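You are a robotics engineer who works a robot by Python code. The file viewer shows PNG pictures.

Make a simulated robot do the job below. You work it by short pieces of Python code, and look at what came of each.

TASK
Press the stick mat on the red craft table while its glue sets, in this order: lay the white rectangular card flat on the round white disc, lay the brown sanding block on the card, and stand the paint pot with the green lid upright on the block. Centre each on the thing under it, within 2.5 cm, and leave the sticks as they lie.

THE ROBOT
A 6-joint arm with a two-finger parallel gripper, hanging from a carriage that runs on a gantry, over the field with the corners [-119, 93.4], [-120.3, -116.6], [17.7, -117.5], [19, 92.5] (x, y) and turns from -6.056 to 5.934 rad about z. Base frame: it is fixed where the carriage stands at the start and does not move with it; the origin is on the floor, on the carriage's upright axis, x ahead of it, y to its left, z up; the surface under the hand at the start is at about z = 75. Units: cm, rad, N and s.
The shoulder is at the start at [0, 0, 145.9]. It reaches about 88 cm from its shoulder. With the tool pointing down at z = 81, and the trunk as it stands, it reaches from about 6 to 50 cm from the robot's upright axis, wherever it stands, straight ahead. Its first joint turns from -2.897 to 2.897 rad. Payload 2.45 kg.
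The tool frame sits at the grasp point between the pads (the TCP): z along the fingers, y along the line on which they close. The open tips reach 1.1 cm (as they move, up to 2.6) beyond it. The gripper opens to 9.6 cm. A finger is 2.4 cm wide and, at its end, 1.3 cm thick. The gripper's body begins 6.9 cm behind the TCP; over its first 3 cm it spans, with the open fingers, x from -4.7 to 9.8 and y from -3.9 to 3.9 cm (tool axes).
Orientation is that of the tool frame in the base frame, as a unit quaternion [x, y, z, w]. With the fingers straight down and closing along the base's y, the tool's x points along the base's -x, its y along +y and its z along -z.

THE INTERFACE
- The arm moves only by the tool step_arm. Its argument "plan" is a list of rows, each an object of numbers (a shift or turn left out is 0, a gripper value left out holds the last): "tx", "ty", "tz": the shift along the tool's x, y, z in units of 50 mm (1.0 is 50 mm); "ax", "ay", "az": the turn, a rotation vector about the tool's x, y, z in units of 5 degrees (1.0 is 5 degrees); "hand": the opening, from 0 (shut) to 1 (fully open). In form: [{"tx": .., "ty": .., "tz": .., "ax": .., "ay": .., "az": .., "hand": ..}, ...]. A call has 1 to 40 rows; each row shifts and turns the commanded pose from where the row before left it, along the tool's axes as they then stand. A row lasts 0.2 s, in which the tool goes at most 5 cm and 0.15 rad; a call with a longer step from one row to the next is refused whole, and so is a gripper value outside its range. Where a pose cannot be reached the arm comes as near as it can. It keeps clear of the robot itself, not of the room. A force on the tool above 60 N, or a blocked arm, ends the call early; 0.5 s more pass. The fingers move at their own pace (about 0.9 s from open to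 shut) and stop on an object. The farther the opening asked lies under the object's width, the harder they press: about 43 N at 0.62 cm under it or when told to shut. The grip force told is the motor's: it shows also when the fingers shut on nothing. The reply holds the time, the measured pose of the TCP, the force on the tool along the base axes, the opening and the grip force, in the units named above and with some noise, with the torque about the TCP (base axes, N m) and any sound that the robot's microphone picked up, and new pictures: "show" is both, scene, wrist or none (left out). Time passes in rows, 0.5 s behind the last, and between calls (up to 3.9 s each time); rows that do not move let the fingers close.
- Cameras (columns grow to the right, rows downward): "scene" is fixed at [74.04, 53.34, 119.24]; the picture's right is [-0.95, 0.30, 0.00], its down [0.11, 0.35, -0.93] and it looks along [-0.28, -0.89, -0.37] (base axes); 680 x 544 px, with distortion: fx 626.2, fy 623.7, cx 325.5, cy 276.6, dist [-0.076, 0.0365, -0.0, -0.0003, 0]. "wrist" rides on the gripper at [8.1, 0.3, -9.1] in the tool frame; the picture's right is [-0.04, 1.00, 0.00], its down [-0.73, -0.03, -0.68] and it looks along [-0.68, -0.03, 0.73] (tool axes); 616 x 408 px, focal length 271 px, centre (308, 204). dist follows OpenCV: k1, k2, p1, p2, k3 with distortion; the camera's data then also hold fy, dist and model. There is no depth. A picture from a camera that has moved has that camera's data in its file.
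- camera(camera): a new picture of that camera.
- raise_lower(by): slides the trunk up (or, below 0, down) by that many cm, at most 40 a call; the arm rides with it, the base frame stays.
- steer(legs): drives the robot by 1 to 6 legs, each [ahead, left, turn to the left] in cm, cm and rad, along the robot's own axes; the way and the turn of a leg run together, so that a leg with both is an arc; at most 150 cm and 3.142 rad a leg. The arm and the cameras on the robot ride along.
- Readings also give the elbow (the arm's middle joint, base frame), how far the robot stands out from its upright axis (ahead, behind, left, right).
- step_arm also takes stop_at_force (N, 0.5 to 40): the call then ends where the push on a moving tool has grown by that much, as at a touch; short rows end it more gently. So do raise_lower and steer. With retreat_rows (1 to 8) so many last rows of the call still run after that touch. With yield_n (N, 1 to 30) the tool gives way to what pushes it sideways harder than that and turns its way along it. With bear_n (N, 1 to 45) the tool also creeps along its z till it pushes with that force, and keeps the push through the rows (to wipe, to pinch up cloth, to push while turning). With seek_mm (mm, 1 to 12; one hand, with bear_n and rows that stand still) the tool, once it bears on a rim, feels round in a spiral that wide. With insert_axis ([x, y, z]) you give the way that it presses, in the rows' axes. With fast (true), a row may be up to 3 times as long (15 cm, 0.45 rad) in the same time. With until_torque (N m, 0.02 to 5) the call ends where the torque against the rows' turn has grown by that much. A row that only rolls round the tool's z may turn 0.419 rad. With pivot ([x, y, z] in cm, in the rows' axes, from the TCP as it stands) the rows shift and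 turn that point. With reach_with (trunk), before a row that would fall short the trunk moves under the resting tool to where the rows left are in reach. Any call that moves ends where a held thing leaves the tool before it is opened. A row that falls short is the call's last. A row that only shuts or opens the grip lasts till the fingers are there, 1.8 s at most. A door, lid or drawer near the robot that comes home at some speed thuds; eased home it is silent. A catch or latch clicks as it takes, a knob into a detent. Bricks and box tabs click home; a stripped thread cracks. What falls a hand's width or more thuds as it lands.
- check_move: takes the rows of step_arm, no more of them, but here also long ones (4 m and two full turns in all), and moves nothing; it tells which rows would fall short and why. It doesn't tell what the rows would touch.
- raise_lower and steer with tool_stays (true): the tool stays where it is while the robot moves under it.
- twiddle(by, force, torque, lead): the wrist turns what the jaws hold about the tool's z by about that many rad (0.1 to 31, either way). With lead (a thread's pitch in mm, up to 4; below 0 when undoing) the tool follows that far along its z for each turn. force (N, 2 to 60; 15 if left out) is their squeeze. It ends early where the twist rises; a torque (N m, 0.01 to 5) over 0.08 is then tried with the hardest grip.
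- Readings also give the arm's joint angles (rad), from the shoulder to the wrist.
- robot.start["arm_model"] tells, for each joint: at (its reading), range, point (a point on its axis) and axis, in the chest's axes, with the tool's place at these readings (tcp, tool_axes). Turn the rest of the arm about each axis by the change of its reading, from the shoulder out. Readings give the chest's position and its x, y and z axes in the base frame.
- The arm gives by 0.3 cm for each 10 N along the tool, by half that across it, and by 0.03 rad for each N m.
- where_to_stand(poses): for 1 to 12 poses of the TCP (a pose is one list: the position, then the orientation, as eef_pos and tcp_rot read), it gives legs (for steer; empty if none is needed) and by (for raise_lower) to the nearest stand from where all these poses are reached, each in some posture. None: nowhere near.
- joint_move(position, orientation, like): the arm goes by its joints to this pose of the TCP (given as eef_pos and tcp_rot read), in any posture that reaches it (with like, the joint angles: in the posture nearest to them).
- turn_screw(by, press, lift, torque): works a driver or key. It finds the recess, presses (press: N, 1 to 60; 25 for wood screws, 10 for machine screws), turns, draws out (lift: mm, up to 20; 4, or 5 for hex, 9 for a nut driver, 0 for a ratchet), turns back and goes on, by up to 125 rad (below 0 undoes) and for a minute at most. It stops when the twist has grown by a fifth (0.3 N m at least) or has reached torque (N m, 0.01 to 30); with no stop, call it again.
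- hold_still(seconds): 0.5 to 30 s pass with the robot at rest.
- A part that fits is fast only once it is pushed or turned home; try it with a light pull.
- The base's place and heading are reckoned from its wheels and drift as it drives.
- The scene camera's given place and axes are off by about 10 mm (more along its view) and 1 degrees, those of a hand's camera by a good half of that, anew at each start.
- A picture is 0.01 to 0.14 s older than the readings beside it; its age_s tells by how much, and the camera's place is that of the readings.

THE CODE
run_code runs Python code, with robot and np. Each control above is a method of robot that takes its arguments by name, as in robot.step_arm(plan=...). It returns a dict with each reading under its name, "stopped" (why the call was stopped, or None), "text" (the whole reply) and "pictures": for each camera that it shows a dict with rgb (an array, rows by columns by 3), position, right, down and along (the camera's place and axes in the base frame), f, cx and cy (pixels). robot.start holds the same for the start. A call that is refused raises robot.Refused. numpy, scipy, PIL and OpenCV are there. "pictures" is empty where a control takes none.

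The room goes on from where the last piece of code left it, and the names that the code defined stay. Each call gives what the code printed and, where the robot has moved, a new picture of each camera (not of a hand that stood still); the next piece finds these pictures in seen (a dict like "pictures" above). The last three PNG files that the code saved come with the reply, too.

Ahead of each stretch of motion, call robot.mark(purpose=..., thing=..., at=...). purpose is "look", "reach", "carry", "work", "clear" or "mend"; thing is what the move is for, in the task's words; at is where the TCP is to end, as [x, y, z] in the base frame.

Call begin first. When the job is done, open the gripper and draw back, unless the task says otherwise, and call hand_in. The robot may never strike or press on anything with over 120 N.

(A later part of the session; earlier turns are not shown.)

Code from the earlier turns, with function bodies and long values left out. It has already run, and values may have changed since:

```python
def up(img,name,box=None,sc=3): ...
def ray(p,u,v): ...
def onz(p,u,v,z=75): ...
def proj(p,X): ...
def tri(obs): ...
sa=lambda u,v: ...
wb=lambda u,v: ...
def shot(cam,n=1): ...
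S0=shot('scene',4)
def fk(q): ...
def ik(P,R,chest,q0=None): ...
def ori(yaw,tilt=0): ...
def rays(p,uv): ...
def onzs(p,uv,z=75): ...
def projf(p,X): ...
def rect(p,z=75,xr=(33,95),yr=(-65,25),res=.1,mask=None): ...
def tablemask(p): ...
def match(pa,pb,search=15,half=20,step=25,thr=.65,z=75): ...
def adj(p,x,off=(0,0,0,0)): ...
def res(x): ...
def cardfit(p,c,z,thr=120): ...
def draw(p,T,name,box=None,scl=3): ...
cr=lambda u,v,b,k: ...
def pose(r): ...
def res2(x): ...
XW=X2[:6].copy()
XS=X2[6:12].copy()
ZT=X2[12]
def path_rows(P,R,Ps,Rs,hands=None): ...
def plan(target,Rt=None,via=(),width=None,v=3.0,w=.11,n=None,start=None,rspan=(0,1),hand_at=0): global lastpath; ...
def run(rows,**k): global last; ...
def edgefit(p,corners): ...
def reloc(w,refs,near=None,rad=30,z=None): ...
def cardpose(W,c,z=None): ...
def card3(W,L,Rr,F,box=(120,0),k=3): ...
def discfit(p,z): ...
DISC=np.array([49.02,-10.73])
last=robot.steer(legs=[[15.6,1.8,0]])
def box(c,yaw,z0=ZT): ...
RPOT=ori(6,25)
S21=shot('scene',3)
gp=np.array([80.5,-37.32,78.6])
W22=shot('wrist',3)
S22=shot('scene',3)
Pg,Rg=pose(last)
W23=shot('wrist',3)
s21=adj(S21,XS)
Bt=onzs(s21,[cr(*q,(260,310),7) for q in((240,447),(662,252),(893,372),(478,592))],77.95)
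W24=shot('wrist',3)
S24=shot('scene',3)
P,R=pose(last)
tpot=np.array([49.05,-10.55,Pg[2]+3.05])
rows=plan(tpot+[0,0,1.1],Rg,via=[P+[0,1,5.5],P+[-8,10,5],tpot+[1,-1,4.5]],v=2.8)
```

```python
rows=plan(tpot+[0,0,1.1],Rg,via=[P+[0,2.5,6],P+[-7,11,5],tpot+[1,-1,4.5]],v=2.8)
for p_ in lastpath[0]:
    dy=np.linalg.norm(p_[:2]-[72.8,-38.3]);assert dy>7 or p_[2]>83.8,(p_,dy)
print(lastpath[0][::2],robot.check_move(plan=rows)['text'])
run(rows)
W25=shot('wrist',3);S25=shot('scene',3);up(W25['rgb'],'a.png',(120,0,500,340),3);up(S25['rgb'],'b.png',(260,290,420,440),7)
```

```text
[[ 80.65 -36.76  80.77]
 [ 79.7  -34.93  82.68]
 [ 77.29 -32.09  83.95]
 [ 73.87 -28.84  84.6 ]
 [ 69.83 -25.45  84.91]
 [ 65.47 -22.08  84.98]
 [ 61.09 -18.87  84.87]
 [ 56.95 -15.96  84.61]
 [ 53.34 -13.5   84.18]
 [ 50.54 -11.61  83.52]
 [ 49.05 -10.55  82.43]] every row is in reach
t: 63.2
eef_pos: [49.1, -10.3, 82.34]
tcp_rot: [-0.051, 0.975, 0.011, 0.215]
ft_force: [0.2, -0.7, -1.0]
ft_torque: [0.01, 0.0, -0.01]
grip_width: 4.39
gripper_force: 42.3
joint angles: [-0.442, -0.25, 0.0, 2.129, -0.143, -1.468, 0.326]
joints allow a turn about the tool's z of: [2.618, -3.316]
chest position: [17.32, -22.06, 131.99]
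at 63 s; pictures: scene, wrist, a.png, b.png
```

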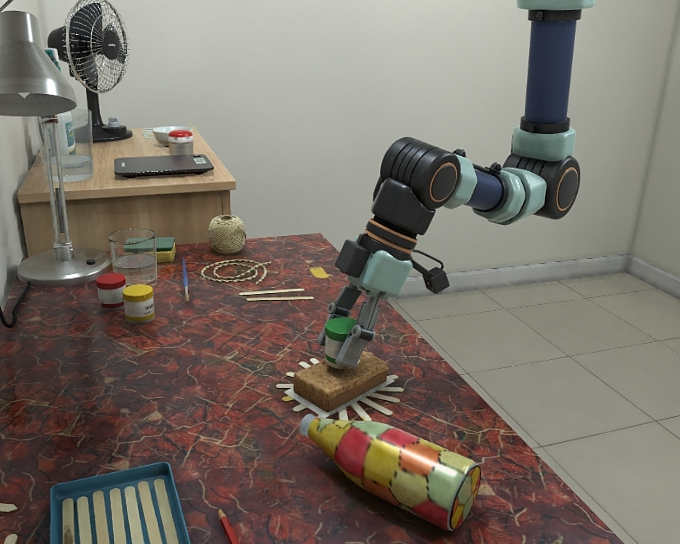

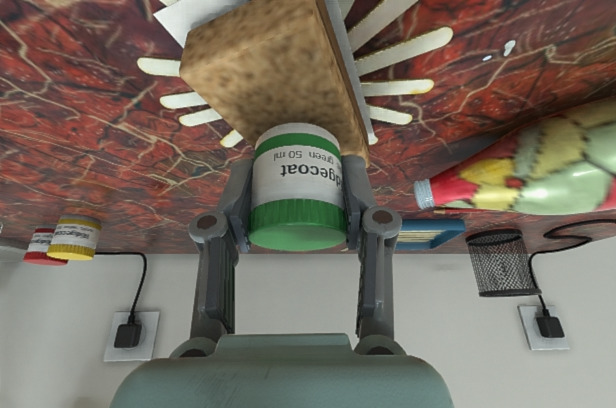

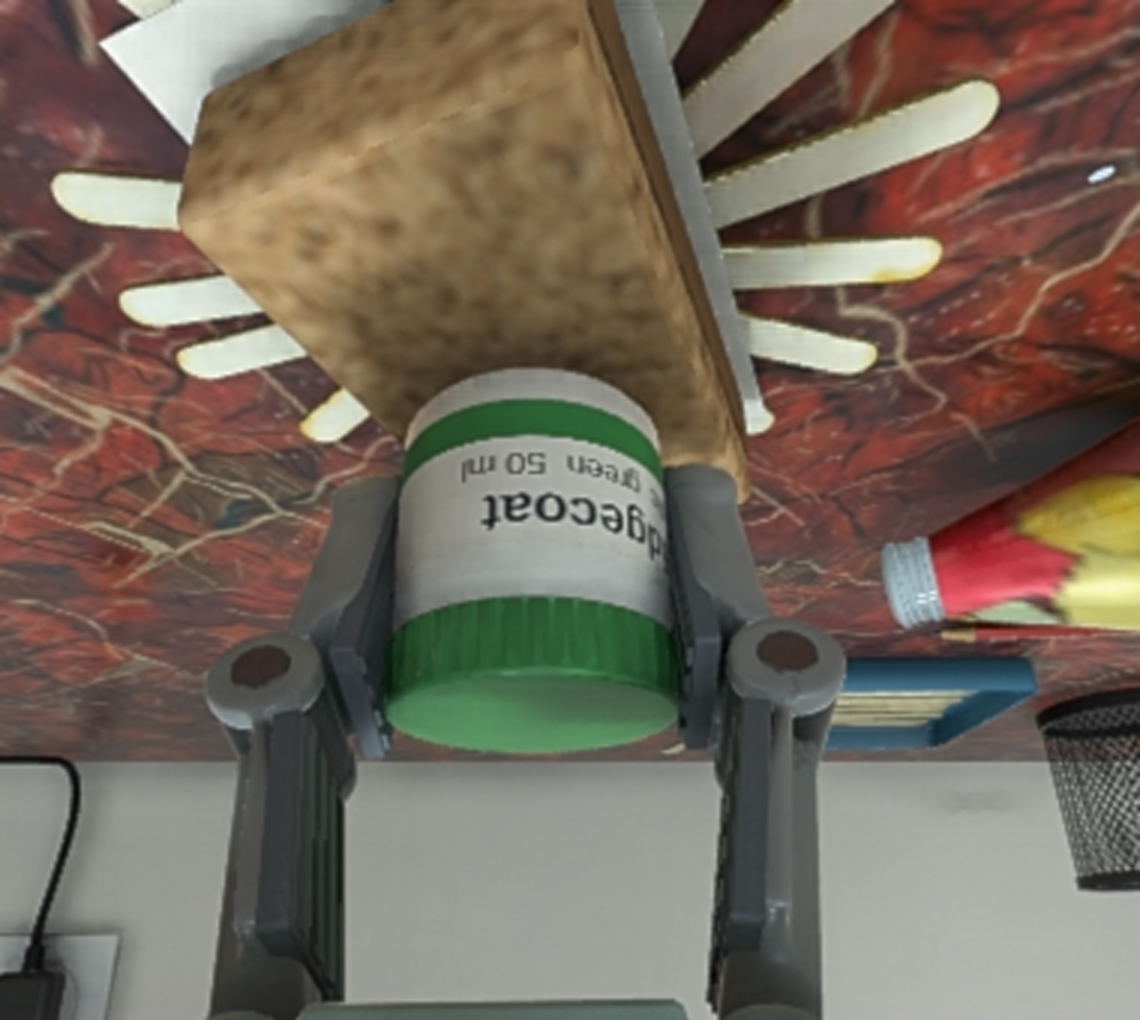

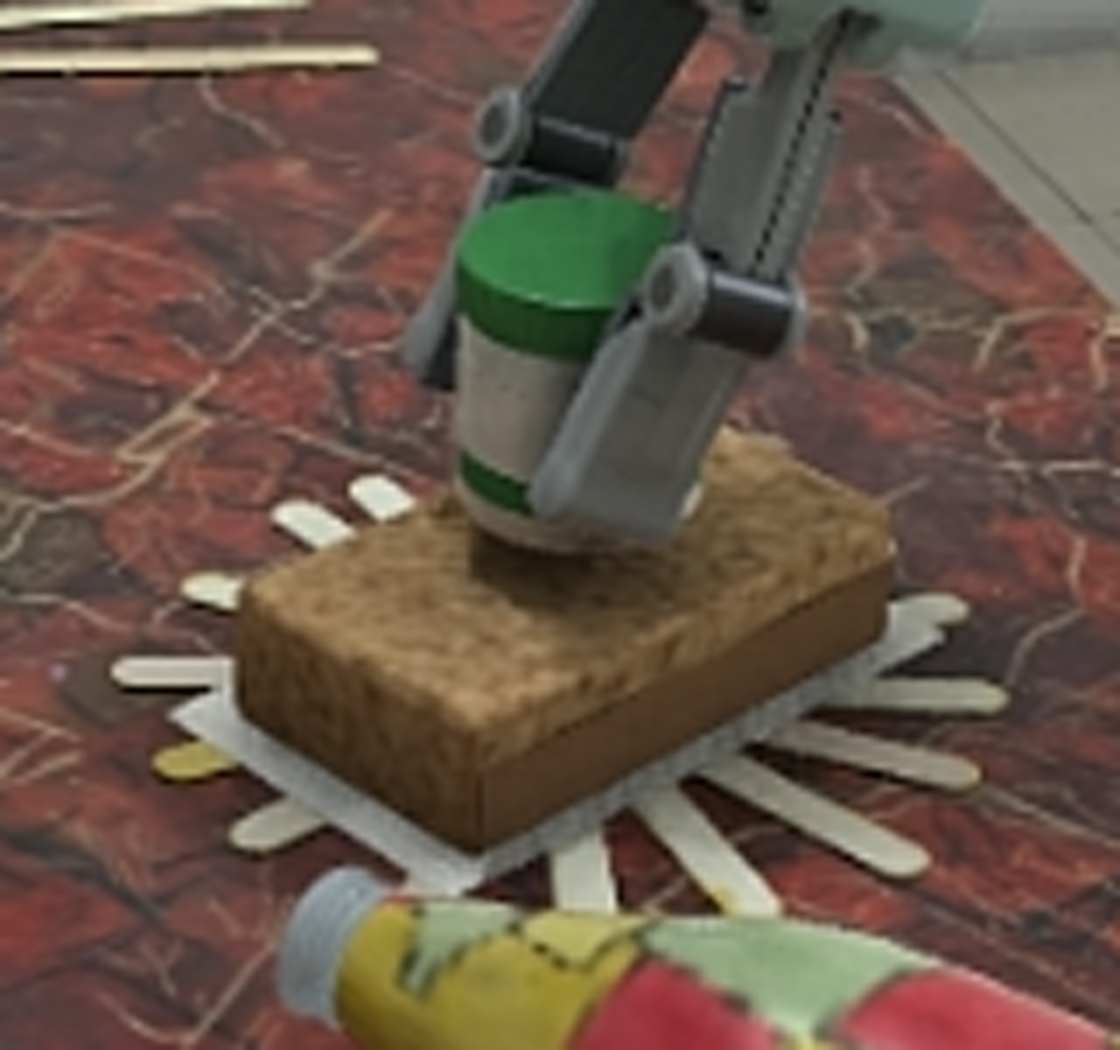

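```python
P,R=pose(last)
ds=[.3,.55,.75]+[.75+.11*i for i in range(1,9)]
rows=path_rows(P,R,[P+np.array([0.03,-.17,0])*min(1,i/2)-[0,0,d] for i,d in enumerate(ds,1)],[R]*len(ds))
run(rows,stop_at_force=3)
assert last['stopped'] and 81.0<last['eef_pos'][2]<81.6
P,R=pose(last);out=P-R[:,2]*11
rows=[{'hand':1.0}]+plan(out,R,v=2.4)
print(robot.check_move(plan=rows)['text'])
robot.mark(purpose='clear',thing='paint pot with the green lid',at=out.tolist())
run(rows)
W26=shot('wrist',3);S26=shot('scene',4);up(S26['rgb'],'a.png',(260,290,420,440),7)
d=np.abs(S26['rgb'].astype(int)-S0['rgb']).max(2);up(np.clip(d*3,0,255).astype(np.uint8),'b.png',(0,200,520,544),2)
```

```text
t: 64.9
eef_pos: [49.12, -10.55, 81.52]
tcp_rot: [-0.051, 0.975, 0.011, 0.215]
ft_force: [-0.2, 0.7, 0.5]
ft_torque: [-0.01, 0.01, -0.01]
grip_width: 4.39
gripper_force: 42.1
joint angles: [-0.433, -0.255, 0.0, 2.103, -0.141, -1.436, 0.325]
joints allow a turn about the tool's z of: [2.618, -3.316]
chest position: [17.32, -22.06, 131.99]
stopped in row 6: the force on the tool changed by as much as was asked; the commanded pose now lies on the row's line, as far along as the tool got

every row is in reach
t: 67.3
eef_pos: [44.51, -11.33, 91.67]
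tcp_rot: [-0.052, 0.975, 0.013, 0.217]
ft_force: [-0.1, -0.3, -0.6]
ft_torque: [-0.01, 0.0, -0.01]
grip_width: 9.57
gripper_force: 0.1
joint angles: [-0.501, -0.29, 0.0, 2.48, -0.169, -1.778, 0.332]
joints allow a turn about the tool's z of: [2.618, -3.316]
chest position: [17.32, -22.06, 131.99]
at 67 s; pictures: scene, wrist, a.png, b.png
```

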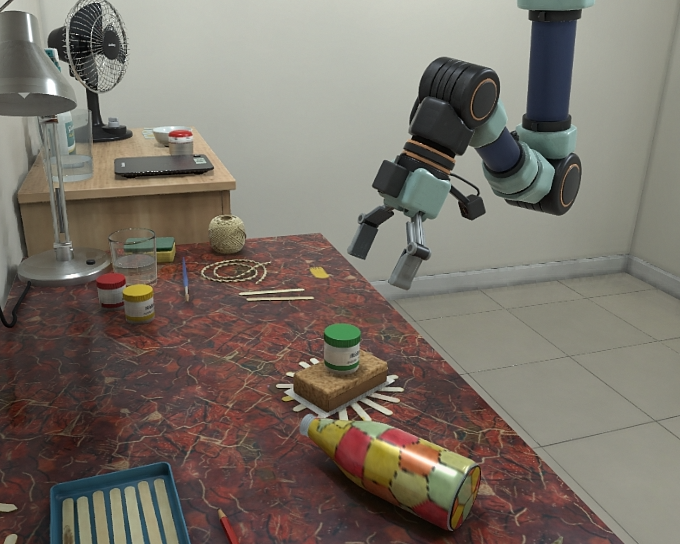

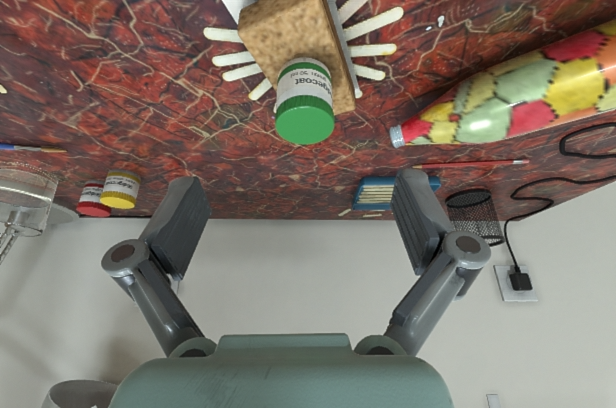

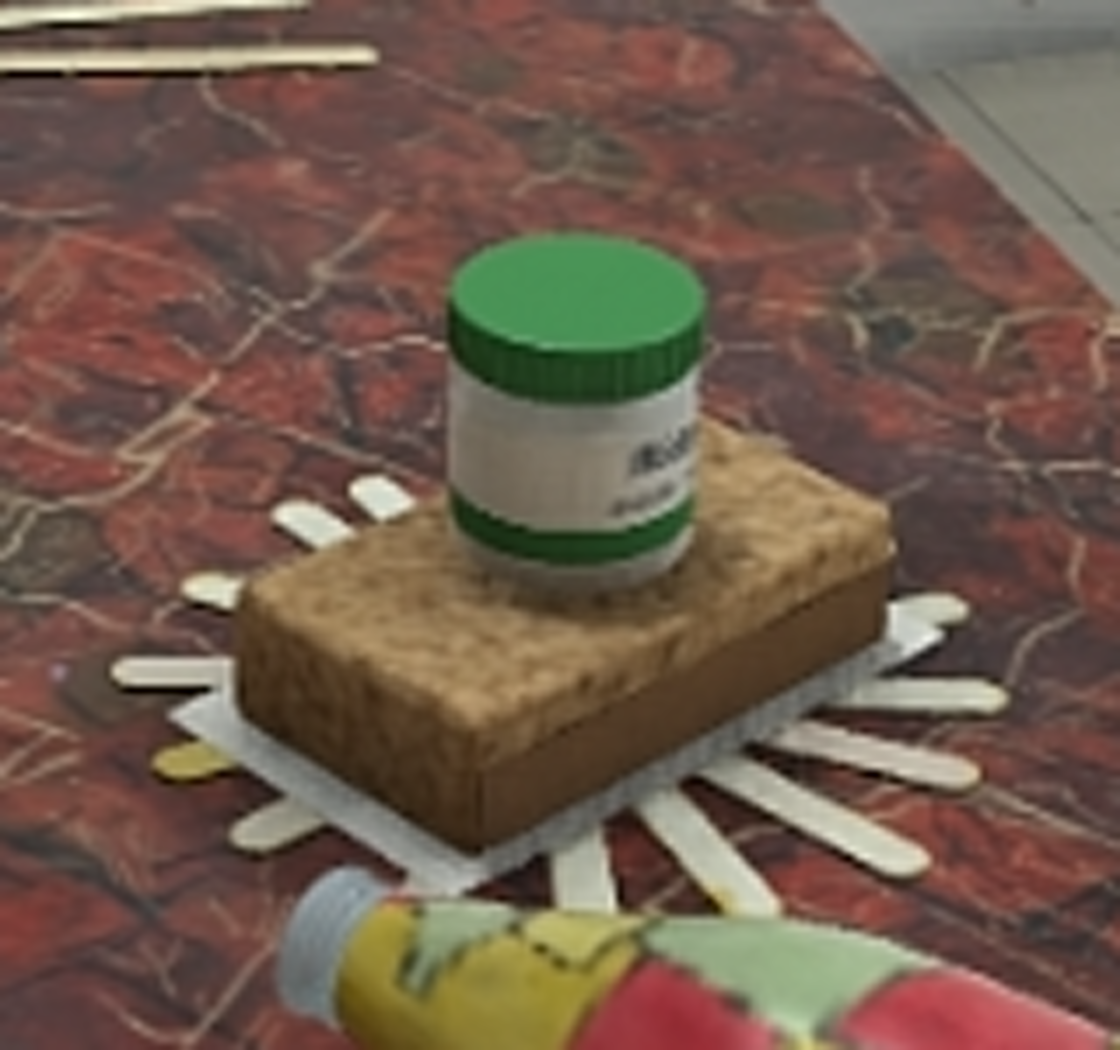

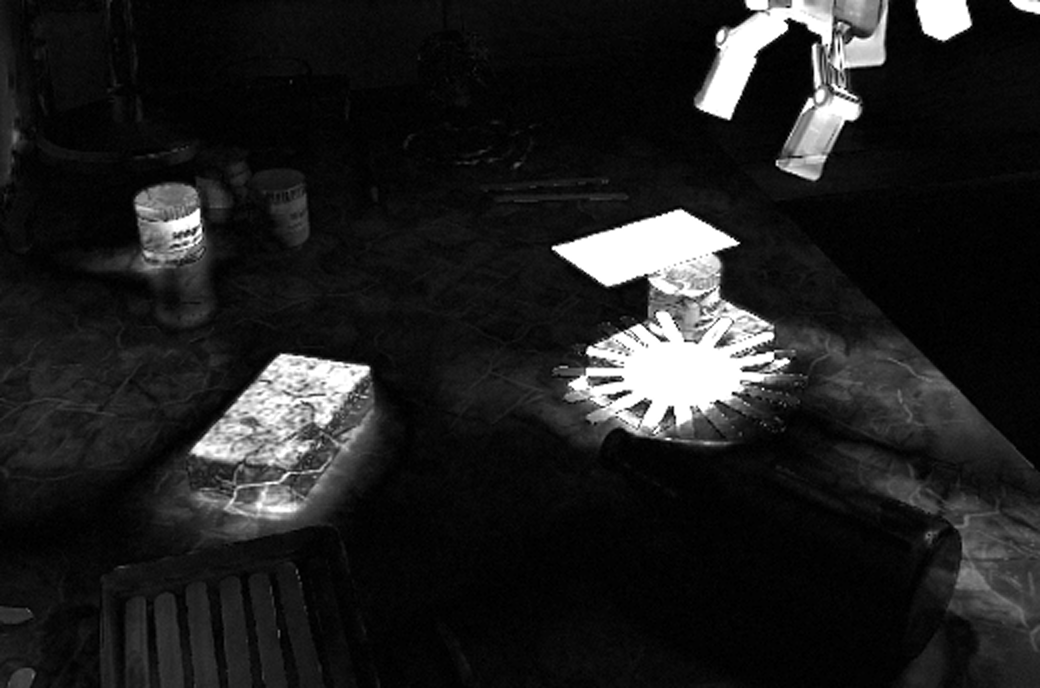

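```python
s26=adj(S26,XS);w26=adj(W26,XW);f=lambda q:[cr(*a,(260,290),7) for a in q]
lid,e=tri([(s26,*f([(577,293)])[0]),(w26,305,126)])
blk=onzs(s26,f([(238,590),(893,512)]),78.0).mean(0);crd=onzs(s26,f([(168,716),(946,636)]),ZT+.3).mean(0)
print('lid',lid,e,'block',blk,'card',crd,'disc',DISC)
print(np.linalg.norm(crd[:2]-DISC),np.linalg.norm(blk[:2]-crd[:2]),np.linalg.norm(lid[:2]-blk[:2]))
up(np.hstack([S0['rgb'][340:430,265:415],S26['rgb'][340:430,265:415]]),'a.png',None,5)
```

```text
lid [ 49.07 -10.5   83.04] [0.08, 0.08] block [ 49.14 -10.3   78.  ] card [ 49.1  -10.55  75.2 ] disc [ 49.02 -10.73]
0.19437995054274662 0.25980773162073795 0.21791780890101017
at 67 s; pictures: a.png
```

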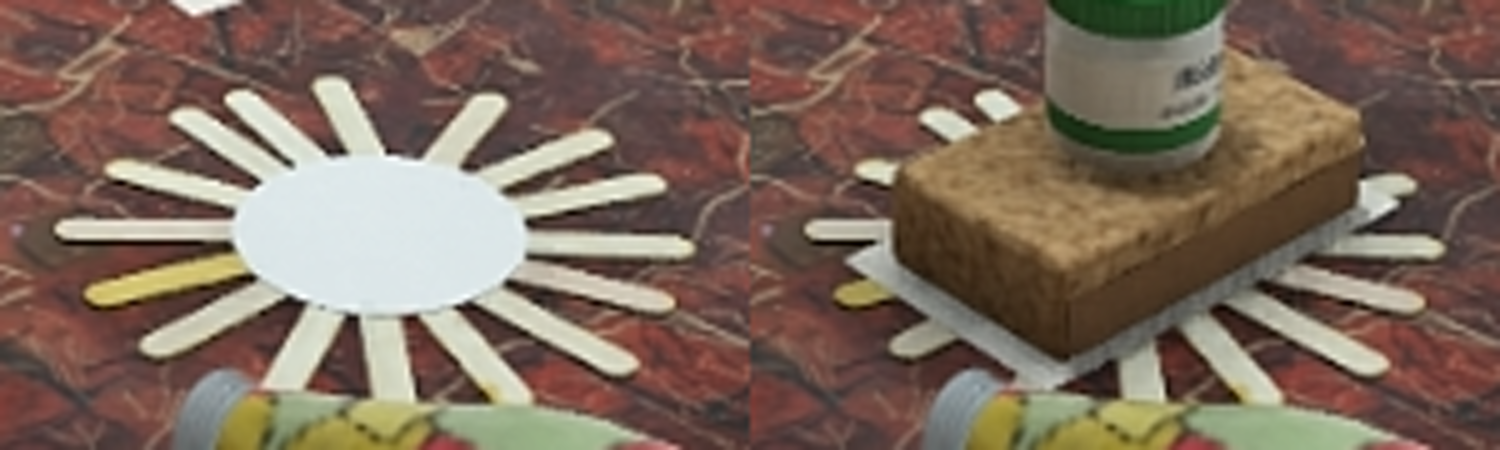

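Request:
hand_in()

```text
Handed in.
```

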